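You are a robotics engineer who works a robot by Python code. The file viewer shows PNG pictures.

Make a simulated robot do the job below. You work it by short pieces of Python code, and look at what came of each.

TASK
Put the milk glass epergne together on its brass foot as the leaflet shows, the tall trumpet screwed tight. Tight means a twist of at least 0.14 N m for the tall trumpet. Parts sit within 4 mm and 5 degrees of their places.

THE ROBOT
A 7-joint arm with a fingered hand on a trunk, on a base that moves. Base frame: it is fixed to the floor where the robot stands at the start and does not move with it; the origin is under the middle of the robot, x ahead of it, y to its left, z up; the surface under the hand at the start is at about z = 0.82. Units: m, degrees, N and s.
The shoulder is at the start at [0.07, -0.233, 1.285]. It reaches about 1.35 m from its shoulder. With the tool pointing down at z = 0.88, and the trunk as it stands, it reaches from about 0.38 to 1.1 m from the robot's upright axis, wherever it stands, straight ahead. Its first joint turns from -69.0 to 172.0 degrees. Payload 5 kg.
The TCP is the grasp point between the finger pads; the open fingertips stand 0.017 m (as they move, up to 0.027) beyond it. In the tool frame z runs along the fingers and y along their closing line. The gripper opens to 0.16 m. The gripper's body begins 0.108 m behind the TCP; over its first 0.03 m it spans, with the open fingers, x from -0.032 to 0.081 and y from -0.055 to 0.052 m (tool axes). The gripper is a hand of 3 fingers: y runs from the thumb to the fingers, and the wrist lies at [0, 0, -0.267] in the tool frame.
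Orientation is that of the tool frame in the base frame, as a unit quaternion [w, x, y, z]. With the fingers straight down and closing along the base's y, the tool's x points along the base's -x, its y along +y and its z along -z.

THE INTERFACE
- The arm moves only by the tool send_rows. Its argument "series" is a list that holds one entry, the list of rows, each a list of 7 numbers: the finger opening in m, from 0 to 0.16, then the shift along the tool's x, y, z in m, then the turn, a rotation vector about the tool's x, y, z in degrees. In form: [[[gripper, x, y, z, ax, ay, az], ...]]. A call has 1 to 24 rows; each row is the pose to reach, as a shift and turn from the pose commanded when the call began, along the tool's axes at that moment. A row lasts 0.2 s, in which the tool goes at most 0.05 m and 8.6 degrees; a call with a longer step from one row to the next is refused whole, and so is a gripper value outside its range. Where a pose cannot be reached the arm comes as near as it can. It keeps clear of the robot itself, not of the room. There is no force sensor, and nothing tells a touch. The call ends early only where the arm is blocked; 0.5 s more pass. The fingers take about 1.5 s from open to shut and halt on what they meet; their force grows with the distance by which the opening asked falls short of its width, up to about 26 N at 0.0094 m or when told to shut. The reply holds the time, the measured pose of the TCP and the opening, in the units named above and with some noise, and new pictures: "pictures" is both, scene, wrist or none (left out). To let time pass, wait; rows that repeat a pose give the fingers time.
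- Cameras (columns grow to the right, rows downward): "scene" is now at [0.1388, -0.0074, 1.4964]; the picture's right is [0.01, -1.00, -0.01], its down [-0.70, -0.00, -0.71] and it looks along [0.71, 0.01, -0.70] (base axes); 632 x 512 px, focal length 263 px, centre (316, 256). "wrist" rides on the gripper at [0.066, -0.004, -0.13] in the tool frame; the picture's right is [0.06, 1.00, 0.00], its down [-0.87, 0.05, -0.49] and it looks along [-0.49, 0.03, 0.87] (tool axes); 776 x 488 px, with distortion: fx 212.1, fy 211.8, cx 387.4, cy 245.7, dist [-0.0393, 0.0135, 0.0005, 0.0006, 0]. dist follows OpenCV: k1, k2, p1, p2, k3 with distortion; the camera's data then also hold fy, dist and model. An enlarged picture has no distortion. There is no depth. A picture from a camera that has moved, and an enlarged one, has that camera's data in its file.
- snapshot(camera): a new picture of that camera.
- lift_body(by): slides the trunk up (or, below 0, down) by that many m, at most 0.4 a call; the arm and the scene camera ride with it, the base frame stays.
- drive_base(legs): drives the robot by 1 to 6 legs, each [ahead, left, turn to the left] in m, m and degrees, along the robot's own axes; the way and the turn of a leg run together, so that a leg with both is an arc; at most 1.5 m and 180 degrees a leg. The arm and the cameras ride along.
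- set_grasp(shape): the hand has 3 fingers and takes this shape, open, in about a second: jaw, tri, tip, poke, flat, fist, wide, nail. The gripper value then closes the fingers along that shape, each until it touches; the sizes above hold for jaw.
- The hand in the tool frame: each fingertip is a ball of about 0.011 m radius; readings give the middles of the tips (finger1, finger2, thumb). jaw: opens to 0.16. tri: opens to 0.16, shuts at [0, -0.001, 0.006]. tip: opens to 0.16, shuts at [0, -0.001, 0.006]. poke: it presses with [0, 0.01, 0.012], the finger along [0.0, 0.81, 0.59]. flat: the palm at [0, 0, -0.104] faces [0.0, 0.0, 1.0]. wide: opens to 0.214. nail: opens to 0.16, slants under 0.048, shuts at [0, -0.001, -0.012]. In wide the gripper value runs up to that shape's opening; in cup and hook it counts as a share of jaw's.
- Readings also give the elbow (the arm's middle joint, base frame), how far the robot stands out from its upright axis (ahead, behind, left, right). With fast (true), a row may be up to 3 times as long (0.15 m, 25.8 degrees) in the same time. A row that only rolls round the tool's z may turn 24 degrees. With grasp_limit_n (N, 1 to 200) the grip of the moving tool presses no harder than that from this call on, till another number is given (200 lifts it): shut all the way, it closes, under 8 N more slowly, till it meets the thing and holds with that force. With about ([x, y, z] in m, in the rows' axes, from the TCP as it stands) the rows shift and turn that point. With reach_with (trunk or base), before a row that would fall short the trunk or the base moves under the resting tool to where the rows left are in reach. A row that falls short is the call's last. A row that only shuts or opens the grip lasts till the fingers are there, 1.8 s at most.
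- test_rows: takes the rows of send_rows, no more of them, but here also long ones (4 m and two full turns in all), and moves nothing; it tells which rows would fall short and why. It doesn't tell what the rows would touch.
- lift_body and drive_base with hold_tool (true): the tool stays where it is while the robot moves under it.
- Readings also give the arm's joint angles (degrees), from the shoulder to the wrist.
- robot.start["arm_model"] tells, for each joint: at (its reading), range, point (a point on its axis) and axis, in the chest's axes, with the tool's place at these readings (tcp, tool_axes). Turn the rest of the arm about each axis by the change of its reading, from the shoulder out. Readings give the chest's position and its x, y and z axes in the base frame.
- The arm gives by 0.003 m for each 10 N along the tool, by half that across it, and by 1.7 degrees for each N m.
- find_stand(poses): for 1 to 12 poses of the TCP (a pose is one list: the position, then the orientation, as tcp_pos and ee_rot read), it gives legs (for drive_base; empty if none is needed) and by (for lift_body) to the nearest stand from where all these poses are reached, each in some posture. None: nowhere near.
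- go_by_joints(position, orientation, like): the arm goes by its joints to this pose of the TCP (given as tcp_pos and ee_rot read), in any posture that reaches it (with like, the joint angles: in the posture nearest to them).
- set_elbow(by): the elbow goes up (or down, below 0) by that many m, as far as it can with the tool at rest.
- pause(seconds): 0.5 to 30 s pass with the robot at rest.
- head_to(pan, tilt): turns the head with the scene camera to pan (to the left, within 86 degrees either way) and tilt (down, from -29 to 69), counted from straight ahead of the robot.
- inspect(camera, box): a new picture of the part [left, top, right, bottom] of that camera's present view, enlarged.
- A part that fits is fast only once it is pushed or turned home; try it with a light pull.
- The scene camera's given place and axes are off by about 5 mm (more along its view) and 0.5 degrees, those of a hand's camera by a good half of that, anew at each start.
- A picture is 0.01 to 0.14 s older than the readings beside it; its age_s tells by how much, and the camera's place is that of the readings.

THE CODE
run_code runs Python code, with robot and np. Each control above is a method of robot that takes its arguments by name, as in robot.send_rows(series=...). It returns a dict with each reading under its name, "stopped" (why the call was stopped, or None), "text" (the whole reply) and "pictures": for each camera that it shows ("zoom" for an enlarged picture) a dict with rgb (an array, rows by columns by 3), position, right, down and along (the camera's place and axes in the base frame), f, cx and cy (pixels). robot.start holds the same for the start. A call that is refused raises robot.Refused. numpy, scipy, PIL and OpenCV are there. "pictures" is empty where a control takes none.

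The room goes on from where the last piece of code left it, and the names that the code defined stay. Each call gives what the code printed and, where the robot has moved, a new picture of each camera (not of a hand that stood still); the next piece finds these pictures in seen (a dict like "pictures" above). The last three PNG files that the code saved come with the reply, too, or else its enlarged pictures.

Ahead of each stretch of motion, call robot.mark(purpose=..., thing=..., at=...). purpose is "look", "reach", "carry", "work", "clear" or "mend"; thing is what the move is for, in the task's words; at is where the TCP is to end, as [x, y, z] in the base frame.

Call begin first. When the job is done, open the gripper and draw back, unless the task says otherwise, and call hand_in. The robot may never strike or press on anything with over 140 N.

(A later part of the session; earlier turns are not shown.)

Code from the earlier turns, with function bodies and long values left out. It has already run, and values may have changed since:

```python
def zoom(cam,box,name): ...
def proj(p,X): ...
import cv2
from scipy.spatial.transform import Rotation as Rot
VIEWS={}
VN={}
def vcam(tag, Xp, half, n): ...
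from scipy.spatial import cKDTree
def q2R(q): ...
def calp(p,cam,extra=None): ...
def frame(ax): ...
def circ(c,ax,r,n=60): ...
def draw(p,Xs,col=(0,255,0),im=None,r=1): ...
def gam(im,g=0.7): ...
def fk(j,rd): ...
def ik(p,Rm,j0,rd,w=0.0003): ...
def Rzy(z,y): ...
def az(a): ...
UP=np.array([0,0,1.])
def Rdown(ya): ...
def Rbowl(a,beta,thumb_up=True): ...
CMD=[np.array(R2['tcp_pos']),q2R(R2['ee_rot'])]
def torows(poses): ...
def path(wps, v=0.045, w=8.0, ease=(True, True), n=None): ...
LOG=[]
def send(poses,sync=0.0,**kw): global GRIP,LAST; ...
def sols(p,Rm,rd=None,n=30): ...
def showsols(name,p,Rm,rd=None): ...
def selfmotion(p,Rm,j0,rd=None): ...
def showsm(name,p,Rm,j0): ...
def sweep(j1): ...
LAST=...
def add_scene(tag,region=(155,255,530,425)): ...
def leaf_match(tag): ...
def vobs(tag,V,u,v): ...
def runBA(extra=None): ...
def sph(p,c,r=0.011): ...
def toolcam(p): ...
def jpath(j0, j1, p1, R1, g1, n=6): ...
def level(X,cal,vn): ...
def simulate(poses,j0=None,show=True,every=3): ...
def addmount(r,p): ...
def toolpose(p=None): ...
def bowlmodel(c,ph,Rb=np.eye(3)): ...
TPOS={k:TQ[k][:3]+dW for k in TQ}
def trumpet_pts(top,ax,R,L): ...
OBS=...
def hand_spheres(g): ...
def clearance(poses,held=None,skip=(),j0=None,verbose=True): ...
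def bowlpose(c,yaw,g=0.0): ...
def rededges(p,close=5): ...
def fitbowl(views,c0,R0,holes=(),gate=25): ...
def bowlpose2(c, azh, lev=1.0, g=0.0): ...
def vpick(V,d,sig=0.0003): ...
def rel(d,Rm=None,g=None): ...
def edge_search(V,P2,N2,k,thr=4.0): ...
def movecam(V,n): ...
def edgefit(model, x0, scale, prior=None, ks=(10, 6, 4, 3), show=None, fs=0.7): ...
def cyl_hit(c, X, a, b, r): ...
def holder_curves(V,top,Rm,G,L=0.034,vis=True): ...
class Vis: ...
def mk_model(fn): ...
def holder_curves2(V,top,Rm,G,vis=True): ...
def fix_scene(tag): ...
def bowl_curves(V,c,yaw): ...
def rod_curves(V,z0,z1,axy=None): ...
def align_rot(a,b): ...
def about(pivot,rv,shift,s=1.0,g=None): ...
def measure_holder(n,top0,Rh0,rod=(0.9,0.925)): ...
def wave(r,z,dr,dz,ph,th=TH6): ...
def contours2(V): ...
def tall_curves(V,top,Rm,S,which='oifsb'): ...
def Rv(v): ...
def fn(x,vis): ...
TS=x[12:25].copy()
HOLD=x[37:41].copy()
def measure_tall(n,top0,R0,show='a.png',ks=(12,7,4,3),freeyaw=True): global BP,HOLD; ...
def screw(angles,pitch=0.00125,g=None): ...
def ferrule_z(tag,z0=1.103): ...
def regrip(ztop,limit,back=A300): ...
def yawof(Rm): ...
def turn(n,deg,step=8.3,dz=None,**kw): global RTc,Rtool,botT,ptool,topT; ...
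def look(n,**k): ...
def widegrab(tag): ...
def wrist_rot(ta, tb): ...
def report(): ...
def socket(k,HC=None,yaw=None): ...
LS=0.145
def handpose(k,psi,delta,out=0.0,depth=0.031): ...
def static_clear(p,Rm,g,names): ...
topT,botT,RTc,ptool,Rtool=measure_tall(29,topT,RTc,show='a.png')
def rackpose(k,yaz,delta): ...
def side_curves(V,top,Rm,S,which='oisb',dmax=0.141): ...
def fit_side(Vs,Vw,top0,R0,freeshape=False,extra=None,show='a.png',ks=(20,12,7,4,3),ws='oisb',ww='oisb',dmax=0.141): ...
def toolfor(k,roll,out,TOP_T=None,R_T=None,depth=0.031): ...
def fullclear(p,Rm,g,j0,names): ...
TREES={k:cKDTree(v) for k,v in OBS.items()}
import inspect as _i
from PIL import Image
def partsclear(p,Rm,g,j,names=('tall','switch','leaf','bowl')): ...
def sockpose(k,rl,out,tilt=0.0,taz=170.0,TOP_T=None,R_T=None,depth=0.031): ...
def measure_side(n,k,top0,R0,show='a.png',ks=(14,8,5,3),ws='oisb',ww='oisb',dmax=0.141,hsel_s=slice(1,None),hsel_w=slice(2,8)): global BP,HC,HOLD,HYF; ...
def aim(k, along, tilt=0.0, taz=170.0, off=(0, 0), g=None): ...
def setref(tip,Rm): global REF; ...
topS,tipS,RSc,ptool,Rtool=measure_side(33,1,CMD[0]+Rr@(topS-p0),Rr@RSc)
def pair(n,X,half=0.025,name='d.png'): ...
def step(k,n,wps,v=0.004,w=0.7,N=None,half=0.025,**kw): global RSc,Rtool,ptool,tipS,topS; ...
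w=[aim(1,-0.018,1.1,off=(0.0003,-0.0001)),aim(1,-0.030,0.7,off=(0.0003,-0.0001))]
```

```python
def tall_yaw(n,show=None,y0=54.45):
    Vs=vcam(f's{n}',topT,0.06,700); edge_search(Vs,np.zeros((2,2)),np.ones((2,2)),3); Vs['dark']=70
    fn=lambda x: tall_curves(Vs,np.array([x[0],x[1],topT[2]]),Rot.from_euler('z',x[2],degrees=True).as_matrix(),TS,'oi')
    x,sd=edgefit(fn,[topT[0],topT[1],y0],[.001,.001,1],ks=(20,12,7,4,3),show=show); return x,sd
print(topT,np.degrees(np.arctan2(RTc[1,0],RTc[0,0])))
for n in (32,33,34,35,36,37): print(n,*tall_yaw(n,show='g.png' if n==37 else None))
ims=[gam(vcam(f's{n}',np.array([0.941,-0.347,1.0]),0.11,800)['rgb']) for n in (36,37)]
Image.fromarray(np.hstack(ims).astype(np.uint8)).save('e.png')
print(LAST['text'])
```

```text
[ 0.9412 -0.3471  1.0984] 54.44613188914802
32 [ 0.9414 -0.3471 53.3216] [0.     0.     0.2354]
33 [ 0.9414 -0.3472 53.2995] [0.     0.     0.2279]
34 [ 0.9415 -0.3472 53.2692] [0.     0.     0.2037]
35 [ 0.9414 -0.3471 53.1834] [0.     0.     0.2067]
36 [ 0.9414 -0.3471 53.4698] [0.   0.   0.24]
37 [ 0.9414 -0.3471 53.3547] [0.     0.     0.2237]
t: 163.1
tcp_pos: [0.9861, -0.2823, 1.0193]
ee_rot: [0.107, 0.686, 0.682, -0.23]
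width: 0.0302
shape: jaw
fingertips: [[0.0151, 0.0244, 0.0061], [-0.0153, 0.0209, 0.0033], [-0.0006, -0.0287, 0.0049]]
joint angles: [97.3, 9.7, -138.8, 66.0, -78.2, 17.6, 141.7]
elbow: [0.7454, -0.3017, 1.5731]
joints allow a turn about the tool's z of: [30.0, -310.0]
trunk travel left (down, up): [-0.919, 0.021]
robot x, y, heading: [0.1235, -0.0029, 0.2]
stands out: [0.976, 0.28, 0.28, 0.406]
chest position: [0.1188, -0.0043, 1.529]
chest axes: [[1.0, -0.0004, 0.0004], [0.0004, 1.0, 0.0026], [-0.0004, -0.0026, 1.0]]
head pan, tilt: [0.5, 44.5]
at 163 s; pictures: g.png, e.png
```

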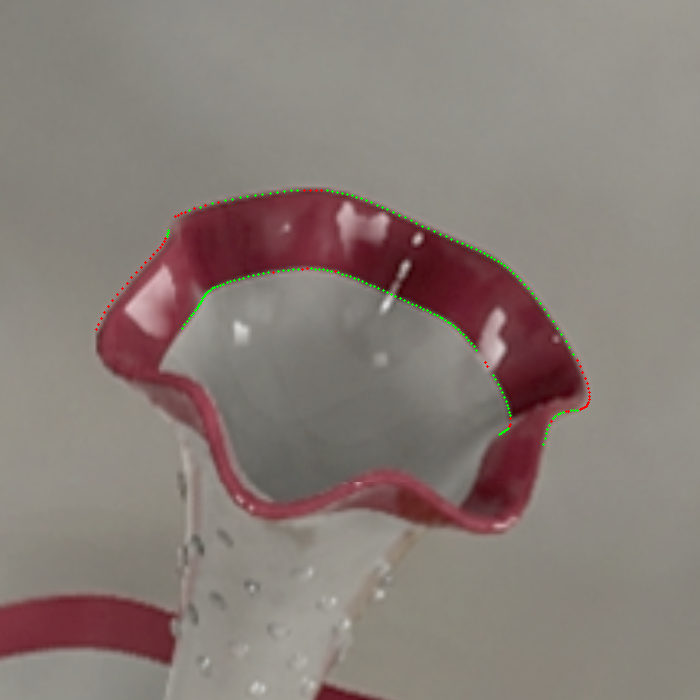

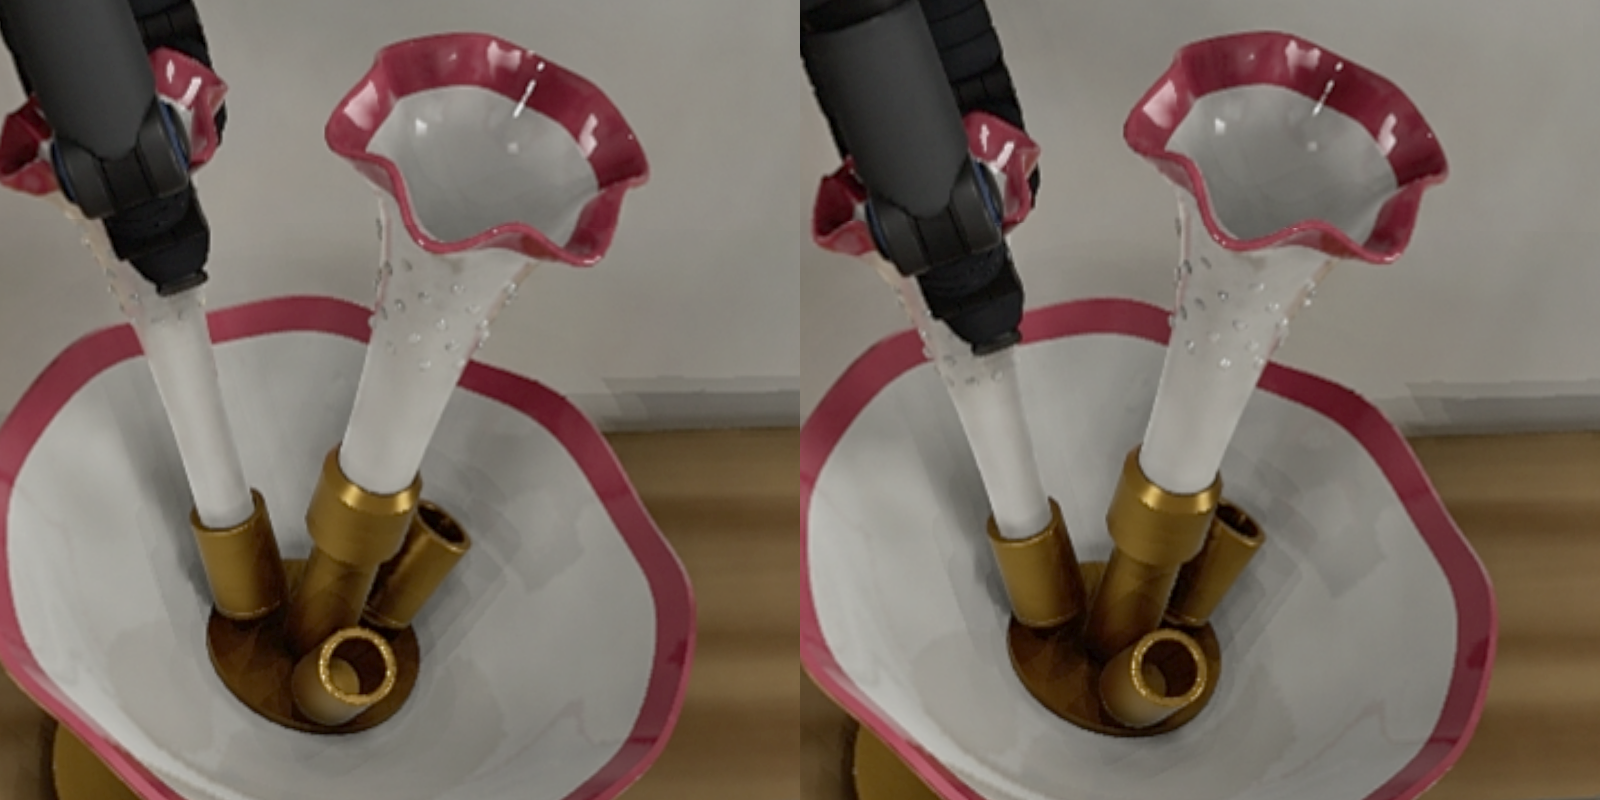

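```python
for c_,R_,r in LOG[-28:]:
    print(r['t'],r['tcp_pos'],((np.array(r['tcp_pos'])-c_)*1000).round(1),r['chest position'],r['chest axes'][0],r['robot x, y, heading'])
z=zoom('scene',(310,140,420,250),'f.png')
p=robot.snapshot(camera='scene')['pictures']['scene']
pj=fk(np.array(LAST['joint angles']),LAST)[2]; print(pj[3:7], partsclear(np.array(LAST['tcp_pos']),q2R(LAST['ee_rot']),0.033,np.array(LAST['joint angles'])))
```

```text
89.7 [0.9468, -0.3483, 1.0918] [1.3 1.4 1.5] [0.1289, -0.0072, 1.5361] [1.0, -0.0007, -0.0056] [0.1236, -0.0029, 0.2]
91.5 [0.9469, -0.3484, 1.0945] [2.1 0.4 1.5] [0.128, -0.0062, 1.5356] [1.0, -0.0006, -0.005] [0.1236, -0.0029, 0.2]
96.4 [0.9468, -0.3486, 1.0944] [2.  0.2 1.4] [0.1274, -0.0053, 1.5357] [1.0, -0.0005, -0.0051] [0.1236, -0.0029, 0.2]
100.0 [0.9472, -0.3469, 1.093] [2.4 1.9 0. ] [0.1287, -0.007, 1.5294] [1.0, -0.0005, -0.0053] [0.1236, -0.0029, 0.2]
101.9 [0.9472, -0.3467, 1.0932] [2.4 2.1 2.1] [0.1278, -0.0069, 1.5281] [1.0, -0.0005, -0.0049] [0.1236, -0.0029, 0.2]
106.9 [0.9457, -0.347, 1.0931] [0.9 1.8 2. ] [0.1281, -0.0065, 1.5279] [1.0, -0.0005, -0.0051] [0.1236, -0.0029, 0.2]
110.6 [0.9469, -0.3471, 1.0912] [2.1 1.7 0.1] [0.127, -0.0068, 1.528] [1.0, -0.0008, -0.0054] [0.1236, -0.0029, 0.2]
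112.1 [0.9466, -0.3461, 1.094] [1.8 2.7 3.9] [0.1283, -0.007, 1.5287] [1.0, -0.0005, -0.0049] [0.1236, -0.0029, 0.2]
117.2 [0.9465, -0.3484, 1.0919] [1.7 0.4 1.8] [0.1287, -0.0067, 1.5284] [1.0, -0.0006, -0.0052] [0.1236, -0.0029, 0.2]
121.3 [0.9459, -0.3488, 1.091] [1.1 0.  0.9] [0.1282, -0.0064, 1.5283] [1.0, -0.0005, -0.0055] [0.1236, -0.0029, 0.2]
123.6 [0.9463, -0.3476, 1.0912] [1.5 1.2 2.1] [0.1281, -0.0073, 1.5285] [1.0, -0.0005, -0.0049] [0.1236, -0.0029, 0.2]
128.9 [0.9473, -0.347, 1.0913] [2.5 1.8 2.2] [0.1279, -0.0063, 1.5271] [1.0, -0.0005, -0.0051] [0.1236, -0.0029, 0.2]
134.0 [0.9476, -0.3468, 1.0889] [2.6 0.8 1. ] [0.1271, -0.0078, 1.5316] [1.0, -0.0004, -0.0054] [0.1236, -0.0029, 0.2]
135.7 [0.948, -0.3473, 1.0887] [2.6 0.5 1.3] [0.1288, -0.0073, 1.5256] [1.0, -0.0005, -0.0055] [0.1236, -0.0029, 0.2]
136.9 [0.9466, -0.348, 1.0884] [ 1.2 -0.1  1.5] [0.1286, -0.0072, 1.5301] [1.0, -0.0007, -0.005] [0.1236, -0.0029, 0.2]
138.1 [0.9468, -0.3457, 1.0902] [1.4 2.2 3.3] [0.1273, -0.0078, 1.5296] [1.0, -0.0003, -0.0049] [0.1236, -0.0029, 0.2]
140.7 [0.9435, -0.3484, 1.092] [ 1.6 -0.2  1.7] [0.1279, -0.0069, 1.529] [1.0, -0.0006, -0.0051] [0.1236, -0.0029, 0.2]
142.3 [0.9429, -0.3472, 1.0877] [1.  1.  0.2] [0.1286, -0.0064, 1.5284] [1.0, -0.0006, -0.0052] [0.1236, -0.0029, 0.2]
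144.6 [0.9441, -0.3473, 1.1347] [2.2 0.9 2.2] [0.1265, -0.0058, 1.527] [1.0, -0.0005, -0.0046] [0.1236, -0.0029, 0.2]
148.2 [0.9034, 0.1184, 1.01] [ 0.4 -0.7  0.4] [0.1272, -0.0024, 1.5294] [1.0, -0.0004, -0.0051] [0.1236, -0.0029, 0.2]
151.1 [0.9172, 0.1297, 0.9671] [ 0.8  1.2 -0. ] [0.1274, -0.002, 1.5294] [1.0, -0.0005, -0.0053] [0.1236, -0.0029, 0.2]
152.9 [0.9172, 0.1174, 1.0298] [ 0.8  0.9 -0.3] [0.1286, -0.0035, 1.5325] [1.0, -0.0005, -0.0054] [0.1236, -0.0029, 0.2]
157.2 [0.9937, -0.2609, 1.0675] [0.7 1.  1.6] [0.1296, -0.0039, 1.5278] [1.0, -0.0005, -0.0056] [0.1236, -0.0029, 0.2]
158.4 [0.9951, -0.2698, 1.0481] [3.  1.2 0.4] [0.1301, -0.0036, 1.5278] [1.0, -0.0005, -0.0059] [0.1236, -0.0029, 0.2]
159.1 [0.9925, -0.2708, 1.0454] [ 1.8  1.3 -1.3] [0.1298, -0.0037, 1.5282] [1.0, -0.0006, -0.006] [0.1236, -0.0029, 0.2]
160.1 [0.9922, -0.2704, 1.0491] [1.1 1.8 1. ] [0.1295, -0.0039, 1.5282] [1.0, -0.0006, -0.0058] [0.1236, -0.0029, 0.2]
161.5 [0.9938, -0.2756, 1.0374] [3.  1.3 0.9] [0.129, -0.0029, 1.5294] [1.0, -0.0005, -0.0053] [0.1236, -0.0029, 0.2]
163.1 [0.9861, -0.2823, 1.0193] [-0.9  3.5  2.4] [0.1188, -0.0043, 1.529] [1.0, -0.0004, 0.0004] [0.1235, -0.0029, 0.2]
[[ 0.7415 -0.3007  1.5752]
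 [ 1.0213 -0.0947  1.3289]
 [ 1.0289 -0.1532  1.2555]
 [ 1.0197 -0.1789  1.2077]] {'tall': 36, 'switch': 129, 'leaf': 196, 'bowl': 61, 'w_hand': 26, 'w_j6': 17, 'w_j5': 22}
at 163 s; pictures: f.png
```

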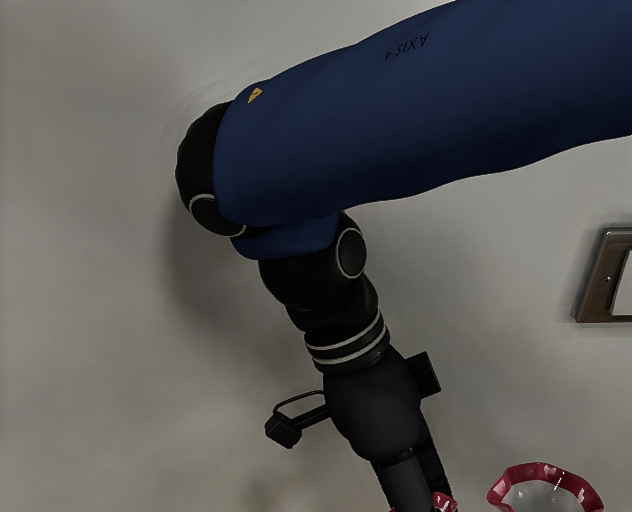

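```python
c,ax,e=socket(1); top1=topS.copy(); a1=(top1-c)/np.linalg.norm(top1-c); print('depth',LS-np.linalg.norm(top1-c), 'tall gap',topT[2]-TS[12]-HOLD[2])
def side_pts(top,ax):
    d=[0,0.005,0.011,0.017,0.023,0.03,0.04,0.05,0.065,0.08,0.1,0.115]; r=[0.034,0.028,0.0215,0.0185,0.0165,0.0145,0.0125,0.011,0.0098,0.009,0.008,0.008]
    return np.vstack([circ(top-ax*a,ax,b,40) for a,b in zip(d,r)])
OBS['S1']=side_pts(top1,a1); TREES['S1']=cKDTree(OBS['S1'])
def tilted(deg,taz,lift,g):
    u=np.cross(-CMD[1][:,2],az(taz)); u/=np.linalg.norm(u); p,Rm,_=about(top1,u*np.radians(deg),[0,0,0]); return (p+a1*lift,Rm,g)
ps=[tilted(2.5,180,0,0.05),tilted(5,178,0,0.07),tilted(7,175,0.002,0.082),tilted(9,170,0.008,0.084),tilted(12,165,0.022,0.084),tilted(15,162,0.04,0.084),tilted(17,160,0.052,0.084)]
j=np.array(LAST['joint angles'],float)
for p,R_,g in ps:
    j,er=ik(p,R_,j,LAST); print(p.round(3),j.round(0),partsclear(p,R_,g,j,('tall','S1','switch')))
print(robot.test_rows(series=[torows(ps)])['text'])
```

```text
depth 0.028036300572575196 tall gap 0.00014303609803778539
[ 0.988 -0.286  1.017] [  97.   11. -139.   68.  -76.   15.  143.] {'tall': 34, 'S1': -8, 'switch': 128, 'w_hand': 29, 'w_j6': 25, 'w_j5': 29}
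[ 0.989 -0.286  1.017] [  98.   12. -138.   71.  -75.   12.  145.] {'tall': 33, 'S1': 0, 'switch': 129, 'w_hand': 33, 'w_j6': 36, 'w_j5': 40}
[ 0.99  -0.285  1.019] [  99.   12. -138.   72.  -74.   10.  146.] {'tall': 34, 'S1': 5, 'switch': 128, 'w_hand': 31, 'w_j6': 44, 'w_j5': 48}
[ 0.992 -0.283  1.024] [  99.   12. -139.   74.  -74.    8.  147.] {'tall': 34, 'S1': 5, 'switch': 128, 'w_hand': 30, 'w_j6': 50, 'w_j5': 55}
[ 0.997 -0.278  1.037] [ 101.   12. -139.   76.  -74.    6.  149.] {'tall': 33, 'S1': 1, 'switch': 128, 'w_hand': 28, 'w_j6': 58, 'w_j5': 64}
[ 1.003 -0.272  1.054] [ 102.   11. -139.   78.  -74.    3.  150.] {'tall': 32, 'S1': -3, 'switch': 127, 'w_hand': 24, 'w_j6': 64, 'w_j5': 72}
[ 1.007 -0.267  1.065] [ 103.   11. -139.   79.  -74.    2.  151.] {'tall': 32, 'S1': 0, 'switch': 126, 'w_hand': 22, 'w_j6': 69, 'w_j5': 77}
every row is in reach
fingertips at the last pose, as now bent (base frame): [[1.032, -0.254, 1.053], [1.03, -0.278, 1.071], [0.981, -0.271, 1.059]]
at 163 s; pictures: scene, wrist
```

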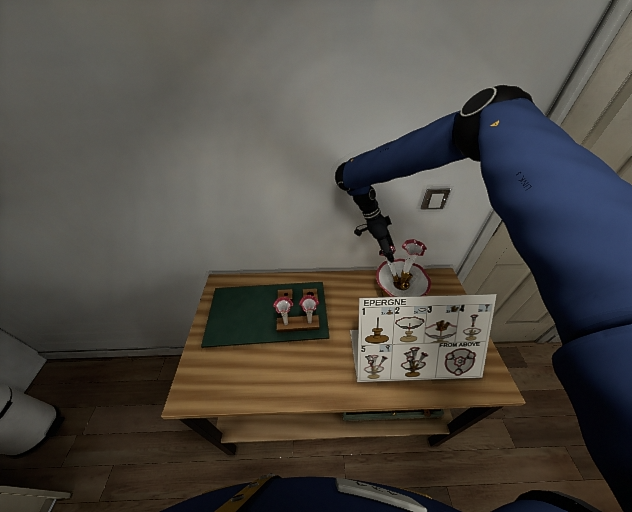

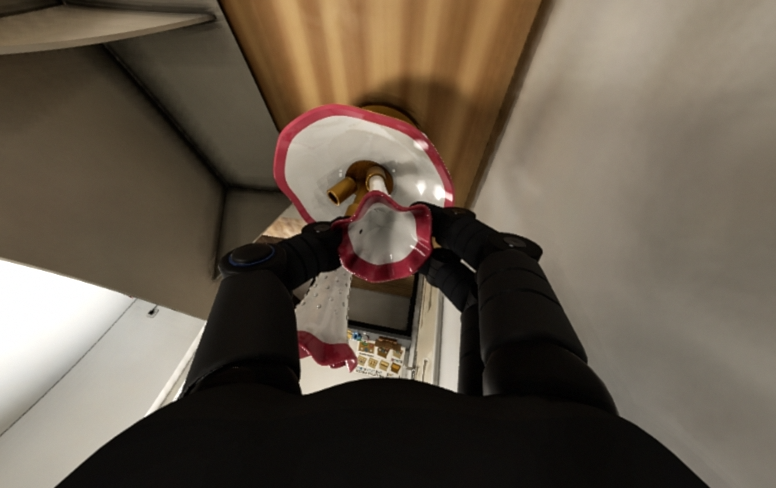

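```python
def tilted(deg,taz,lift,g,x=0.003):
    u=np.cross(-CMD[1][:,2],az(taz)); u/=np.linalg.norm(u); Rm=Rv(u*np.radians(deg))@CMD[1]
    return (top1-Rm@np.array([x,-0.001,-0.0176+lift])-np.array([0.002,0.002,0.0015]),Rm,g)
ps=[tilted(2.5,180,0,0.05),tilted(5,178,0,0.07),tilted(7,175,0.002,0.086),tilted(8.5,172,0.008,0.088),tilted(10,168,0.022,0.088),tilted(12,165,0.04,0.088),tilted(13,162,0.052,0.088)]
j=np.array(LAST['joint angles'],float); ok=True
for i,(p,R_,g) in enumerate(ps):
    pp=p+np.array([0.002,0.002,0.0015]); j,er=ik(pp,R_,j,LAST); d=partsclear(pp,R_,g,j,('tall','S1','switch')); print(p.round(4),j.round(0),d); ok&=(i<2 or d['S1']>=4)
t=robot.test_rows(series=[torows(ps)])['text']; print(t,CMD[0])
if ok and t.startswith('every'):
    robot.mark(purpose='clear',thing='side trumpet',at=[round(float(v),3) for v in ps[-1][0]])
    r=send(ps); print(r['stands out'],r['chest position'],r['chest axes'][0])
```

```text
[ 0.9863 -0.2836  1.0179] [  98.   11. -139.   68.  -76.   15.  143.] {'tall': 36, 'S1': -8, 'switch': 132, 'w_hand': 29, 'w_j6': 25, 'w_j5': 28}
[ 0.9871 -0.2837  1.0179] [  98.   12. -138.   71.  -75.   12.  145.] {'tall': 36, 'S1': 1, 'switch': 131, 'w_hand': 33, 'w_j6': 35, 'w_j5': 40}
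[ 0.9878 -0.2828  1.0197] [  99.   12. -138.   73.  -74.   10.  146.] {'tall': 36, 'S1': 8, 'switch': 131, 'w_hand': 30, 'w_j6': 44, 'w_j5': 49}
[ 0.9884 -0.28    1.025 ] [ 100.   12. -138.   74.  -74.    9.  147.] {'tall': 37, 'S1': 8, 'switch': 131, 'w_hand': 31, 'w_j6': 50, 'w_j5': 55}
[ 0.9887 -0.2732  1.0373] [ 101.   12. -138.   76.  -74.    8.  148.] {'tall': 39, 'S1': 9, 'switch': 133, 'w_hand': 31, 'w_j6': 56, 'w_j5': 62}
[ 0.988  -0.264   1.0529] [ 102.   11. -138.   78.  -75.    6.  150.] {'tall': 41, 'S1': 12, 'switch': 137, 'w_hand': 33, 'w_j6': 64, 'w_j5': 72}
[ 0.9871 -0.2575  1.063 ] [ 103.   11. -138.   79.  -76.    6.  151.] {'tall': 42, 'S1': 17, 'switch': 140, 'w_hand': 35, 'w_j6': 69, 'w_j5': 77}
every row is in reach
fingertips at the last pose, as now bent (base frame): [[1.012, -0.245, 1.051], [1.01, -0.269, 1.068], [0.961, -0.26, 1.058]] [ 0.987  -0.2858  1.0169]
t 165.0 tcp [0.988, -0.2558, 1.0633] dev mm [0.9 1.7 0.3] deg [-0.1  -0.03  0.08] w 0.088 j [103.7, 11.3, -137.2, 81.5, -76.1, 4.8, 152.8] stopped None
[0.955, 0.28, 0.28, 0.419] [0.1293, -0.0035, 1.5284] [1.0, -0.0007, -0.0055]
at 165 s; pictures: scene, wrist
```

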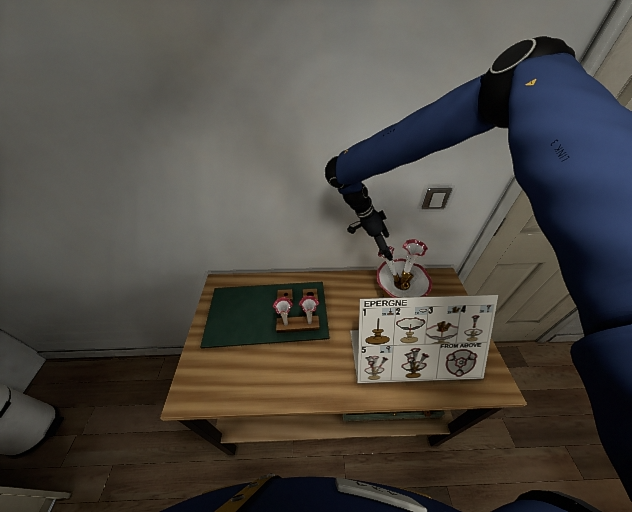

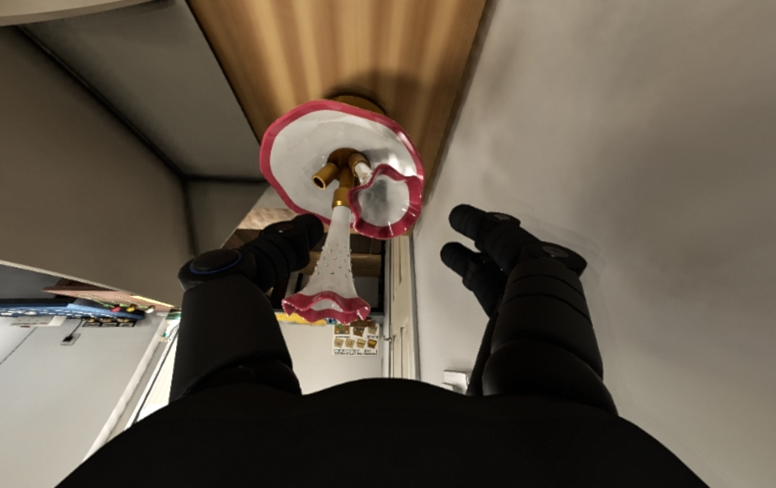

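```python
c,ax,e=socket(1)
v=np.cross(RSc[:,2],ax); R0=Rv(v/np.linalg.norm(v)*np.arcsin(np.linalg.norm(v)))@RSc
topS,tipS,RSc,ptool,Rtool=measure_side(38,1,c+ax*0.117,R0,ww='ois',ws='ois',dmax=0.112,ks=(25,14,8,5,3))
print(tall_yaw(38))
Image.open('a.png').resize((1800,900),Image.LANCZOS).save('b.png')
z=zoom('scene',(435,335,495,385),'f.png'); z=zoom('scene',(358,335,440,385),'g.png')
```

```text
s38 90 [-0.03  0.02 -0.12] [ 0.005  0.005 -0.   ]
top [ 0.9903 -0.265   1.0286] tip off (radial,tangent,along) mm [ -0.66  -0.55 -29.88] tilt (rad,tan) deg [2.65 1.75]
  top in tool [0.01   0.0007 0.0351] axis in tool [-0.085   0.2896 -0.9534] tool-CMD [1.2 2.1 0.7] [-0.   -0.13  0.19] holder [  0.9417  -0.3474   0.9458 297.1306] bowl [ 0.9415 -0.347  74.0456  0.8908] cam [ 1.6  1.  -1.3 -1.1  1.9 -0.6]
(array([ 0.9414, -0.3471, 53.4199]), array([0.    , 0.    , 0.2303]))
at 165 s; pictures: b.png, f.png, g.png
```

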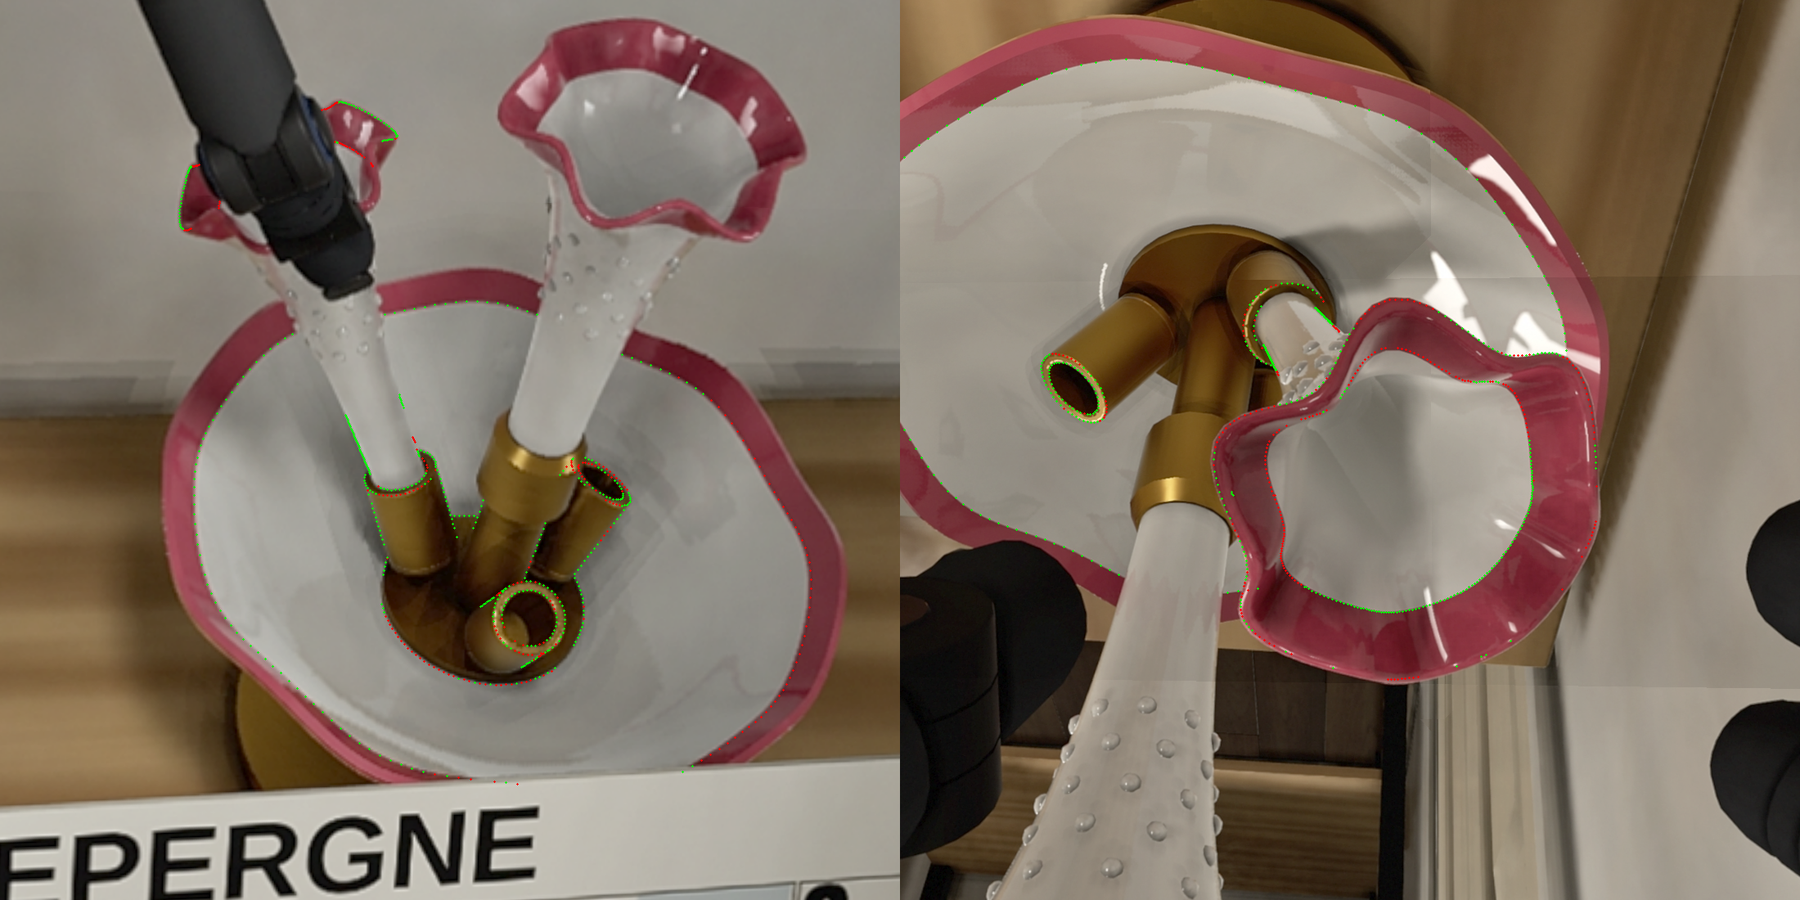

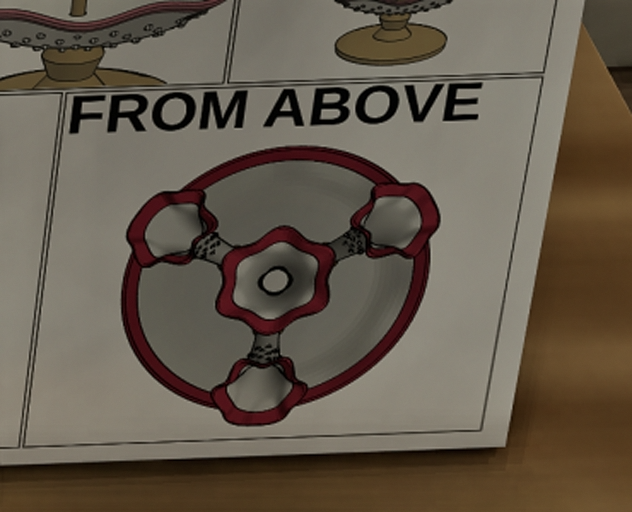

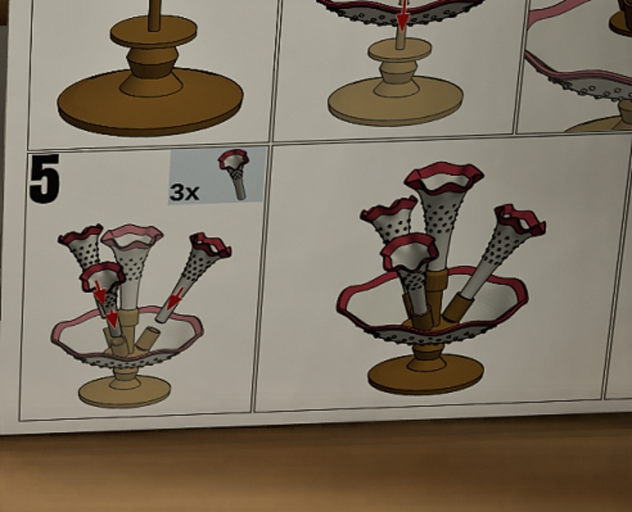

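```python
top1=topS.copy(); a1=RSc[:,2].copy(); R1=RSc.copy(); OBS['S1']=side_pts(top1,a1); TREES['S1']=cKDTree(OBS['S1']); DEPTH=0.030
for c_,R_,r in LOG:
    j=np.array(r['joint angles']); pp,RR,pj=fk(j,r); so=r['stands out'][0]+r['robot x, y, heading'][0]
    if r['t']>140 or so-pj[4][0]<0.09: print(r['t'],round(so,4),'j5,j6,j7,tcp',(so-pj[4:7,0]).round(3),round(so-r['tcp_pos'][0],3),'w',r['width'],'j',j[4:], 'y5',pj[4][1].round(2))
```

```text
85.8 1.0176 j5,j6,j7,tcp [0.077 0.069 0.07 ] 0.072 w 0.0572 j [-71.    7.8  17.2] y5 -0.33
134.0 1.0156 j5,j6,j7,tcp [0.079 0.072 0.072] 0.068 w 0.059 j [-72.3   5.7  35.5] y5 -0.33
135.7 1.0196 j5,j6,j7,tcp [0.081 0.074 0.074] 0.072 w 0.0584 j [-72.5   6.   80. ] y5 -0.33
136.9 1.0286 j5,j6,j7,tcp [0.089 0.082 0.082] 0.082 w 0.0583 j [-72.6   5.9  92.1] y5 -0.33
140.7 1.0176 j5,j6,j7,tcp [0.083 0.075 0.076] 0.074 w 0.0614 j [-71.6   6.9  81.9] y5 -0.33
142.3 1.0226 j5,j6,j7,tcp [0.087 0.081 0.081] 0.08 w 0.0584 j [-72.2   6.2  88.7] y5 -0.33
144.6 1.0276 j5,j6,j7,tcp [0.1   0.088 0.088] 0.084 w 0.0948 j [-72.1   9.8  90.6] y5 -0.33
148.2 0.9566 j5,j6,j7,tcp [0.137 0.135 0.119] 0.053 w 0.0786 j [-47.9 -15.6  48. ] y5 0.05
151.1 0.9666 j5,j6,j7,tcp [0.133 0.131 0.115] 0.049 w 0.0472 j [-45.9 -16.2  45.2] y5 0.06
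152.9 0.9656 j5,j6,j7,tcp [0.134 0.129 0.113] 0.048 w 0.0334 j [-48.8 -14.1  47.3] y5 0.05
157.2 1.0766 j5,j6,j7,tcp [0.078 0.067 0.07 ] 0.083 w 0.0321 j [-77.3  12.6 147.5] y5 -0.08
158.4 1.0876 j5,j6,j7,tcp [0.077 0.067 0.073] 0.092 w 0.0321 j [-77.5  13.9 145.7] y5 -0.09
159.1 1.0886 j5,j6,j7,tcp [0.077 0.068 0.074] 0.096 w 0.0305 j [-77.9  14.1 145.4] y5 -0.09
160.1 1.0936 j5,j6,j7,tcp [0.076 0.068 0.075] 0.101 w 0.0304 j [-78.7  15.6 144.2] y5 -0.09
161.5 1.0996 j5,j6,j7,tcp [0.077 0.069 0.077] 0.106 w 0.0302 j [-78.9  16.  143.4] y5 -0.09
163.1 1.0995 j5,j6,j7,tcp [0.078 0.071 0.08 ] 0.113 w 0.0302 j [-78.2  17.6 141.7] y5 -0.09
165.0 1.0786 j5,j6,j7,tcp [0.116 0.105 0.102] 0.091 w 0.088 j [-76.1   4.8 152.8] y5 -0.06
at 165 s; pictures: none, as the robot has not moved
```

```python
def partsclear(p,Rm,g,j,names=('tall','switch','leaf','bowl')):
    S=hand_spheres(g).copy(); S[-1,3]=0.066; A=np.c_[p+S[:,:3]@Rm.T,S[:,3]]
    pj=fk(j,LAST)[2]; F=np.array([[*(pj[3]*(1-s)+pj[4]*s),0.06 if s<1 else 0.075] for s in np.linspace(0,1,10)])
    wl=lambda A:(1.087-0.044*A[:,1]-A[:,0]-A[:,3]).min()
    B=np.vstack([A,F]); d={n:(TREES[n].query(B[:,:3])[0]-B[:,3]).min() for n in names}
    d['w_hand']=wl(A[:-1]); d['w_j6']=wl(A[-1:]); d['w_j5']=wl(F)
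    return {k:round(v*1000) for k,v in d.items()}
def sweep(ps,names,j0=None,gmin=0.03):
    j=np.array(LAST['joint angles'] if j0 is None else j0,float); W={}; mx=0; em=0
    for i,(p,R_,g) in enumerate(ps):
        jn,er=ik(p,R_,j,LAST); mx=max(mx,np.abs(jn-j).max()); em=max(em,er); j=jn
        for k,v in partsclear(p,R_,max(g,gmin),j,names).items():
            if v<W.get(k,(999,))[0]: W[k]=(v,i)
    print(len(ps),'rows; dj',round(mx,1),'err',round(em,4),'end',j.round(0),W); return j
for k in OBS: TREES[k]=cKDTree(OBS[k])
def split(Rm):
    z=Rm[:,2]; v=np.cross(-UP,z); rv=v/max(np.linalg.norm(v),1e-9)*np.arccos(np.clip(-z[2],-1,1)); R0=Rv(-rv)@Rm
    return rv,np.degrees(np.arctan2(R0[1,1],R0[0,1]))
rv0,ya0=split(CMD[1]); print(np.degrees(rv0),ya0)
ori=lambda s,rv1,ya1,st=None: Rv(rv0*(1-(s if st is None else st))+np.array(rv1)*(s if st is None else st))@Rdown(ya0+(ya1-ya0)*s)
G=TPOS['FR']-UP*0.014-np.array([0.0008,0.001,0.0]); Z=np.zeros(3)
wps=[(np.array([0.962,-0.205,1.085]),ori(0.13,Z,185,0.3),0.084),(np.array([0.90,-0.08,1.09]),ori(0.47,Z,185,0.75),0.084),(np.array([0.82,0.01,1.065]),ori(0.84,Z,185,1),0.084),(G+np.array([0.001,0,0.055]),ori(1,Z,185),0.084),(G,ori(1,Z,185),0.084)]
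ps=path(wps,v=0.02,w=8.2)
j=sweep(ps,('tall','S1','leaf','FL','FR','switch'))
AT=np.array([0,0,-0.015]); AR=np.diag([1.,-1,-1])
for yaw in (297,280,262):
    HYF=yaw
    for rl in (-20,0,20):
        p,R_=toolfor(2,rl,0,AT,AR,0.03); js=j.copy(); js[6]=137-(split(R_)[1]%360); jj,er=ik(p,R_,js,LAST)
        print('k2',yaw,rl,'yaz',round(split(R_)[1]%360),jj.round(0),round(er,3),partsclear(p,R_,0.084,jj,('tall','leaf','S1')))
for yaw in (280,270,262):
    HYF=yaw
    for rl in (180,0):
        p,R_=toolfor(0,rl,0.045,AT,AR,0.03); js=j.copy(); js[6]=137-((split(R_)[1]+90)%360-90); jj,er=ik(p,R_,js,LAST)
        print('k0',yaw,rl,'yaz',round(split(R_)[1]%360),jj.round(0),round(er,3),partsclear(p,R_,0.084,jj,('tall','leaf','switch')))
HYF=HOLD[3]
print(robot.test_rows(series=[torows(ps[:24])])['text'])
```

```text
[-31.2694  -2.6226   0.    ] 2.8780676921254034
28 rows; dj 7.1 err 0.0 end [ 107.    2. -144.  105.  -34.    5.    2.] {'tall': (43, 0), 'S1': (25, 0), 'leaf': (85, 26), 'FL': (46, 27), 'FR': (5, 27), 'switch': (147, 0), 'w_hand': (39, 0), 'w_j6': (54, 0), 'w_j5': (55, 0)}
k2 297 -20 yaz 247 [ 111.   47. -147.  118.  -33.  -30.  -99.] 0.0 {'tall': 48, 'leaf': 14, 'S1': 72, 'w_hand': 208, 'w_j6': 301, 'w_j5': 295}
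k2 297 0 yaz 267 [ 111.   47. -147.  118.  -33.  -30. -119.] 0.0 {'tall': 53, 'leaf': 11, 'S1': 88, 'w_hand': 222, 'w_j6': 301, 'w_j5': 295}
k2 297 20 yaz 287 [ 111.   47. -147.  118.  -33.  -30. -139.] 0.0 {'tall': 33, 'leaf': 13, 'S1': 106, 'w_hand': 206, 'w_j6': 301, 'w_j5': 295}
k2 280 -20 yaz 230 [ 110.   36. -147.  117.  -44.  -31.  -69.] 0.0 {'tall': 48, 'leaf': 22, 'S1': 50, 'w_hand': 188, 'w_j6': 286, 'w_j5': 271}
k2 280 0 yaz 250 [ 110.   36. -147.  117.  -44.  -31.  -89.] 0.0 {'tall': 53, 'leaf': 16, 'S1': 65, 'w_hand': 202, 'w_j6': 286, 'w_j5': 271}
k2 280 20 yaz 270 [ 110.   36. -147.  117.  -44.  -31. -109.] 0.0 {'tall': 33, 'leaf': 15, 'S1': 83, 'w_hand': 212, 'w_j6': 286, 'w_j5': 271}
k2 262 -20 yaz 212 [ 110.   26. -147.  113.  -52.  -24.  -41.] 0.0 {'tall': 48, 'leaf': 44, 'S1': 26, 'w_hand': 164, 'w_j6': 252, 'w_j5': 238}
k2 262 0 yaz 232 [ 110.   26. -147.  113.  -52.  -24.  -61.] 0.0 {'tall': 53, 'leaf': 37, 'S1': 38, 'w_hand': 175, 'w_j6': 252, 'w_j5': 238}
k2 262 20 yaz 252 [ 110.   26. -147.  113.  -52.  -24.  -81.] 0.0 {'tall': 33, 'leaf': 31, 'S1': 56, 'w_hand': 189, 'w_j6': 252, 'w_j5': 238}
k0 280 180 yaz 190 [ 108.   45. -147.   76.  -33.   47.  -58.] 0.0 {'tall': 56, 'leaf': 145, 'switch': 61, 'w_hand': 69, 'w_j6': 65, 'w_j5': 95}
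k0 280 0 yaz 10 [ 108.   45. -147.   76.  -33.   47.  122.] 0.0 {'tall': 57, 'leaf': 146, 'switch': 61, 'w_hand': 68, 'w_j6': 65, 'w_j5': 95}
k0 270 180 yaz 180 [ 110.   49. -147.   82.  -31.   40.  -48.] 0.0 {'tall': 56, 'leaf': 122, 'switch': 83, 'w_hand': 92, 'w_j6': 105, 'w_j5': 136}
k0 270 0 yaz 360 [ 110.   49. -147.   82.  -31.   40.  132.] 0.0 {'tall': 57, 'leaf': 123, 'switch': 81, 'w_hand': 91, 'w_j6': 105, 'w_j5': 136}
k0 262 180 yaz 172 [ 111.   53. -147.   87.  -29.   34.  -40.] 0.0 {'tall': 56, 'leaf': 103, 'switch': 101, 'w_hand': 111, 'w_j6': 136, 'w_j5': 168}
k0 262 0 yaz 352 [ 111.   53. -147.   87.  -29.   34.  140.] 0.0 {'tall': 56, 'leaf': 106, 'switch': 97, 'w_hand': 108, 'w_j6': 136, 'w_j5': 168}
would fall short: row 24 (row 24: joint 5, 7 at its end (1 is at the shoulder); short by 0.01 m and 189.0 degrees; another posture of the arm reaches the last pose; with reach_with the robot looks for a place from which the rows are in reach)
fingertips at the last pose, as now bent (base frame): [[0.735, 0.008, 1.013], [0.734, 0.038, 1.013], [0.845, 0.029, 1.014]]
at 165 s; pictures: scene, wrist
```

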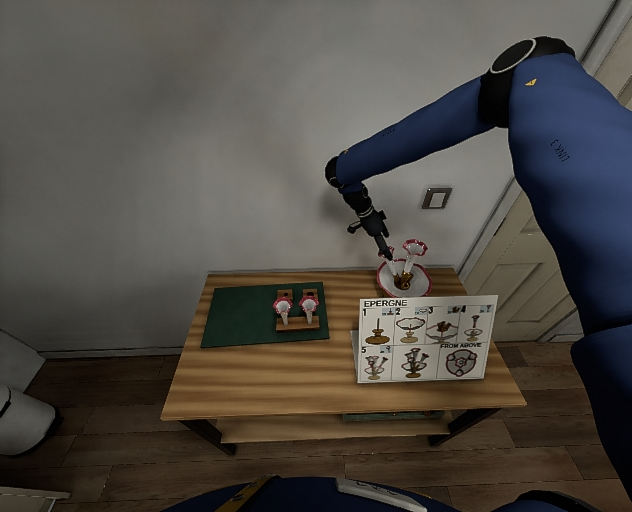

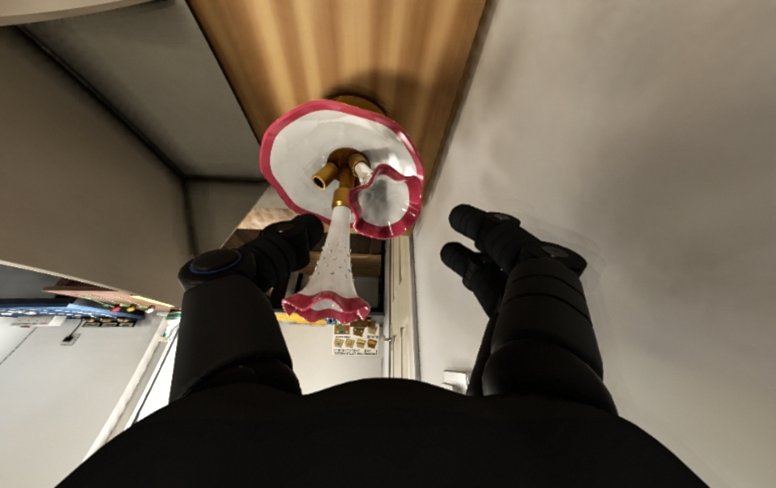

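```python
pt,Rt=ptool,Rtool
look(39,wbox=(0,0,240,240),sbox=(310,140,440,270))
V=vcam('s39',pt-Rt[:,2]*0.16,0.17,1000); im=gam(V['rgb']).copy()
for x in (-0.075,-0.05,0,0.05,0.075):
    for z in np.arange(-0.26,0.01,0.02):
        u,v=proj(V,(pt+Rt@np.array([x,0,z]))[None])[0]; cv2.circle(im,(int(u),int(v)),2,(0,255,0) if x else (255,255,0),-1)
        if x==-0.075: cv2.putText(im,f'{z:.2f}',(int(u)+5,int(v)),0,0.45,(0,0,255),1)
Image.fromarray(im).save('e.png')
L=OBS['leaf']; top=L[L[:,2]>L[:,2].max()-0.004]; print(top[[0,-1]],L.min(0),L.max(0))
p=robot.snapshot(camera='wrist')['pictures']['wrist']; s=robot.snapshot(camera='scene')['pictures']['scene']
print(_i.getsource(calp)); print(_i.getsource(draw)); print(list(VIEWS.keys()))
```

```text
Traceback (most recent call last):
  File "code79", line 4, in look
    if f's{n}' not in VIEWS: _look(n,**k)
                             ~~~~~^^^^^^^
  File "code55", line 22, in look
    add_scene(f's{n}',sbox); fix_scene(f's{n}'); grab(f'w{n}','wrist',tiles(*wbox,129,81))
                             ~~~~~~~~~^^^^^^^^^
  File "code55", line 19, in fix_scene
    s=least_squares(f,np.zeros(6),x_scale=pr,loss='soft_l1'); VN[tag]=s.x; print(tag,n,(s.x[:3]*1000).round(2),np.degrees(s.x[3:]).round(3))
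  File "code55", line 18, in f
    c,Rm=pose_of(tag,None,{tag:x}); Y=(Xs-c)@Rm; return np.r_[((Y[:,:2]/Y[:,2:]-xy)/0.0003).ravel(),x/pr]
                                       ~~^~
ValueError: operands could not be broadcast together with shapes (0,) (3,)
at 165 s; pictures: 774_zoom.png, 775_zoom.png, 776_zoom.png
```

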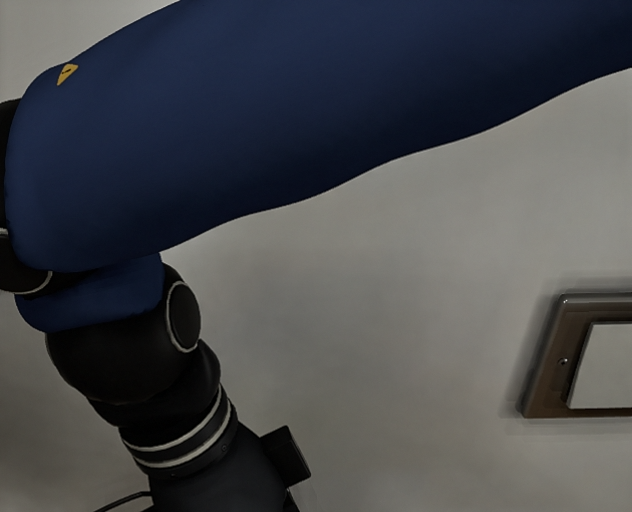

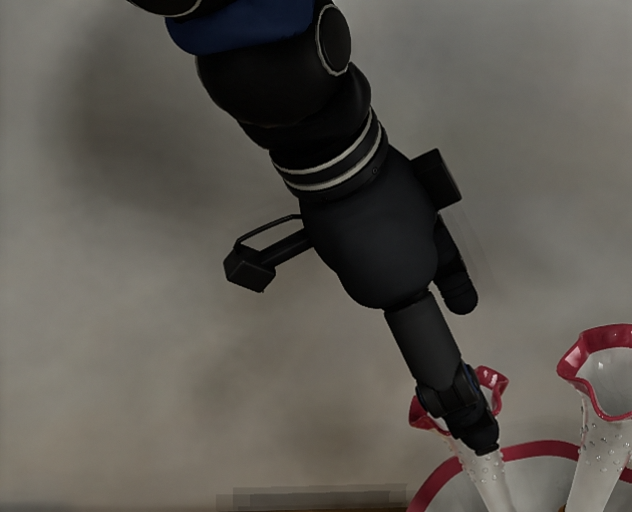

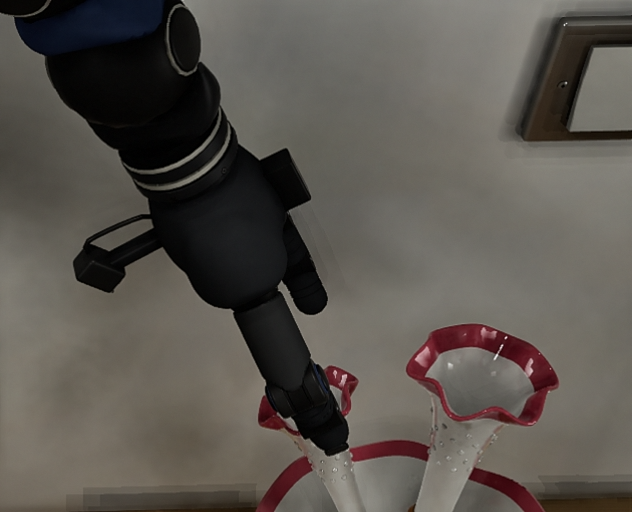

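```python
VN['s39']=VN['s38'].copy()
V=vcam('s39',pt-Rt[:,2]*0.16,0.15,1000); im=gam(V['rgb']).copy()
for x in (-0.075,-0.05,-0.025,0,0.05,0.075):
    for z in np.arange(-0.26,0.01,0.02):
        u,v=proj(V,(pt+Rt@np.array([x,0,z]))[None])[0]; cv2.circle(im,(int(u),int(v)),2,(0,255,0) if x else (255,255,0),-1)
        if x==-0.075: cv2.putText(im,f'{z:.2f}',(int(u)+5,int(v)),0,0.45,(0,0,255),1)
Image.fromarray(im).save('e.png')
L=OBS['leaf']; top=L[L[:,2]>L[:,2].max()-0.004]; print(top[[0,-1]],L.min(0),L.max(0))
print(list(VIEWS.keys()))
p=calp(robot.snapshot(camera='wrist')['pictures']['wrist'],'wrist') if 'cam' in calp.__code__.co_varnames[:2] else None
```

```text
[[ 0.732 -0.132  1.092]
 [ 0.748 -0.556  1.092]] [ 0.578 -0.562  0.82 ] [ 0.748 -0.132  1.092]
['s0', 'w0', 's1', 'w1', 's2', 'w2', 's3', 'w3', 's4', 'w4', 's5', 'w5', 'w6', 's6', 's7', 'w7', 's8', 'w8', 's9', 'w9', 's10', 'w10', 's11', 'w11', 'w12', 's12', 's13', 'w13', 's14', 'w14', 's15', 'w15', 's16', 'w16', 's17', 'w17', 's18', 'w18', 's19', 'w19', 's20', 'w20', 's21', 'w21', 's22', 'w22', 's23', 'w23', 's24', 'w24', 's25', 'w25', 'q0', 'q1', 's26', 'w26', 'q2', 's27', 'w27', 'q3', 's28', 'w28', 's29', 'w29', 'w30', 's30', 'w31', 's31', 's32', 'w32', 's33', 'w33', 's34', 'w34', 's35', 'w35', 's36', 'w36', 's37', 'w37', 's38', 'w38', 's39']
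at 165 s; pictures: e.png
```

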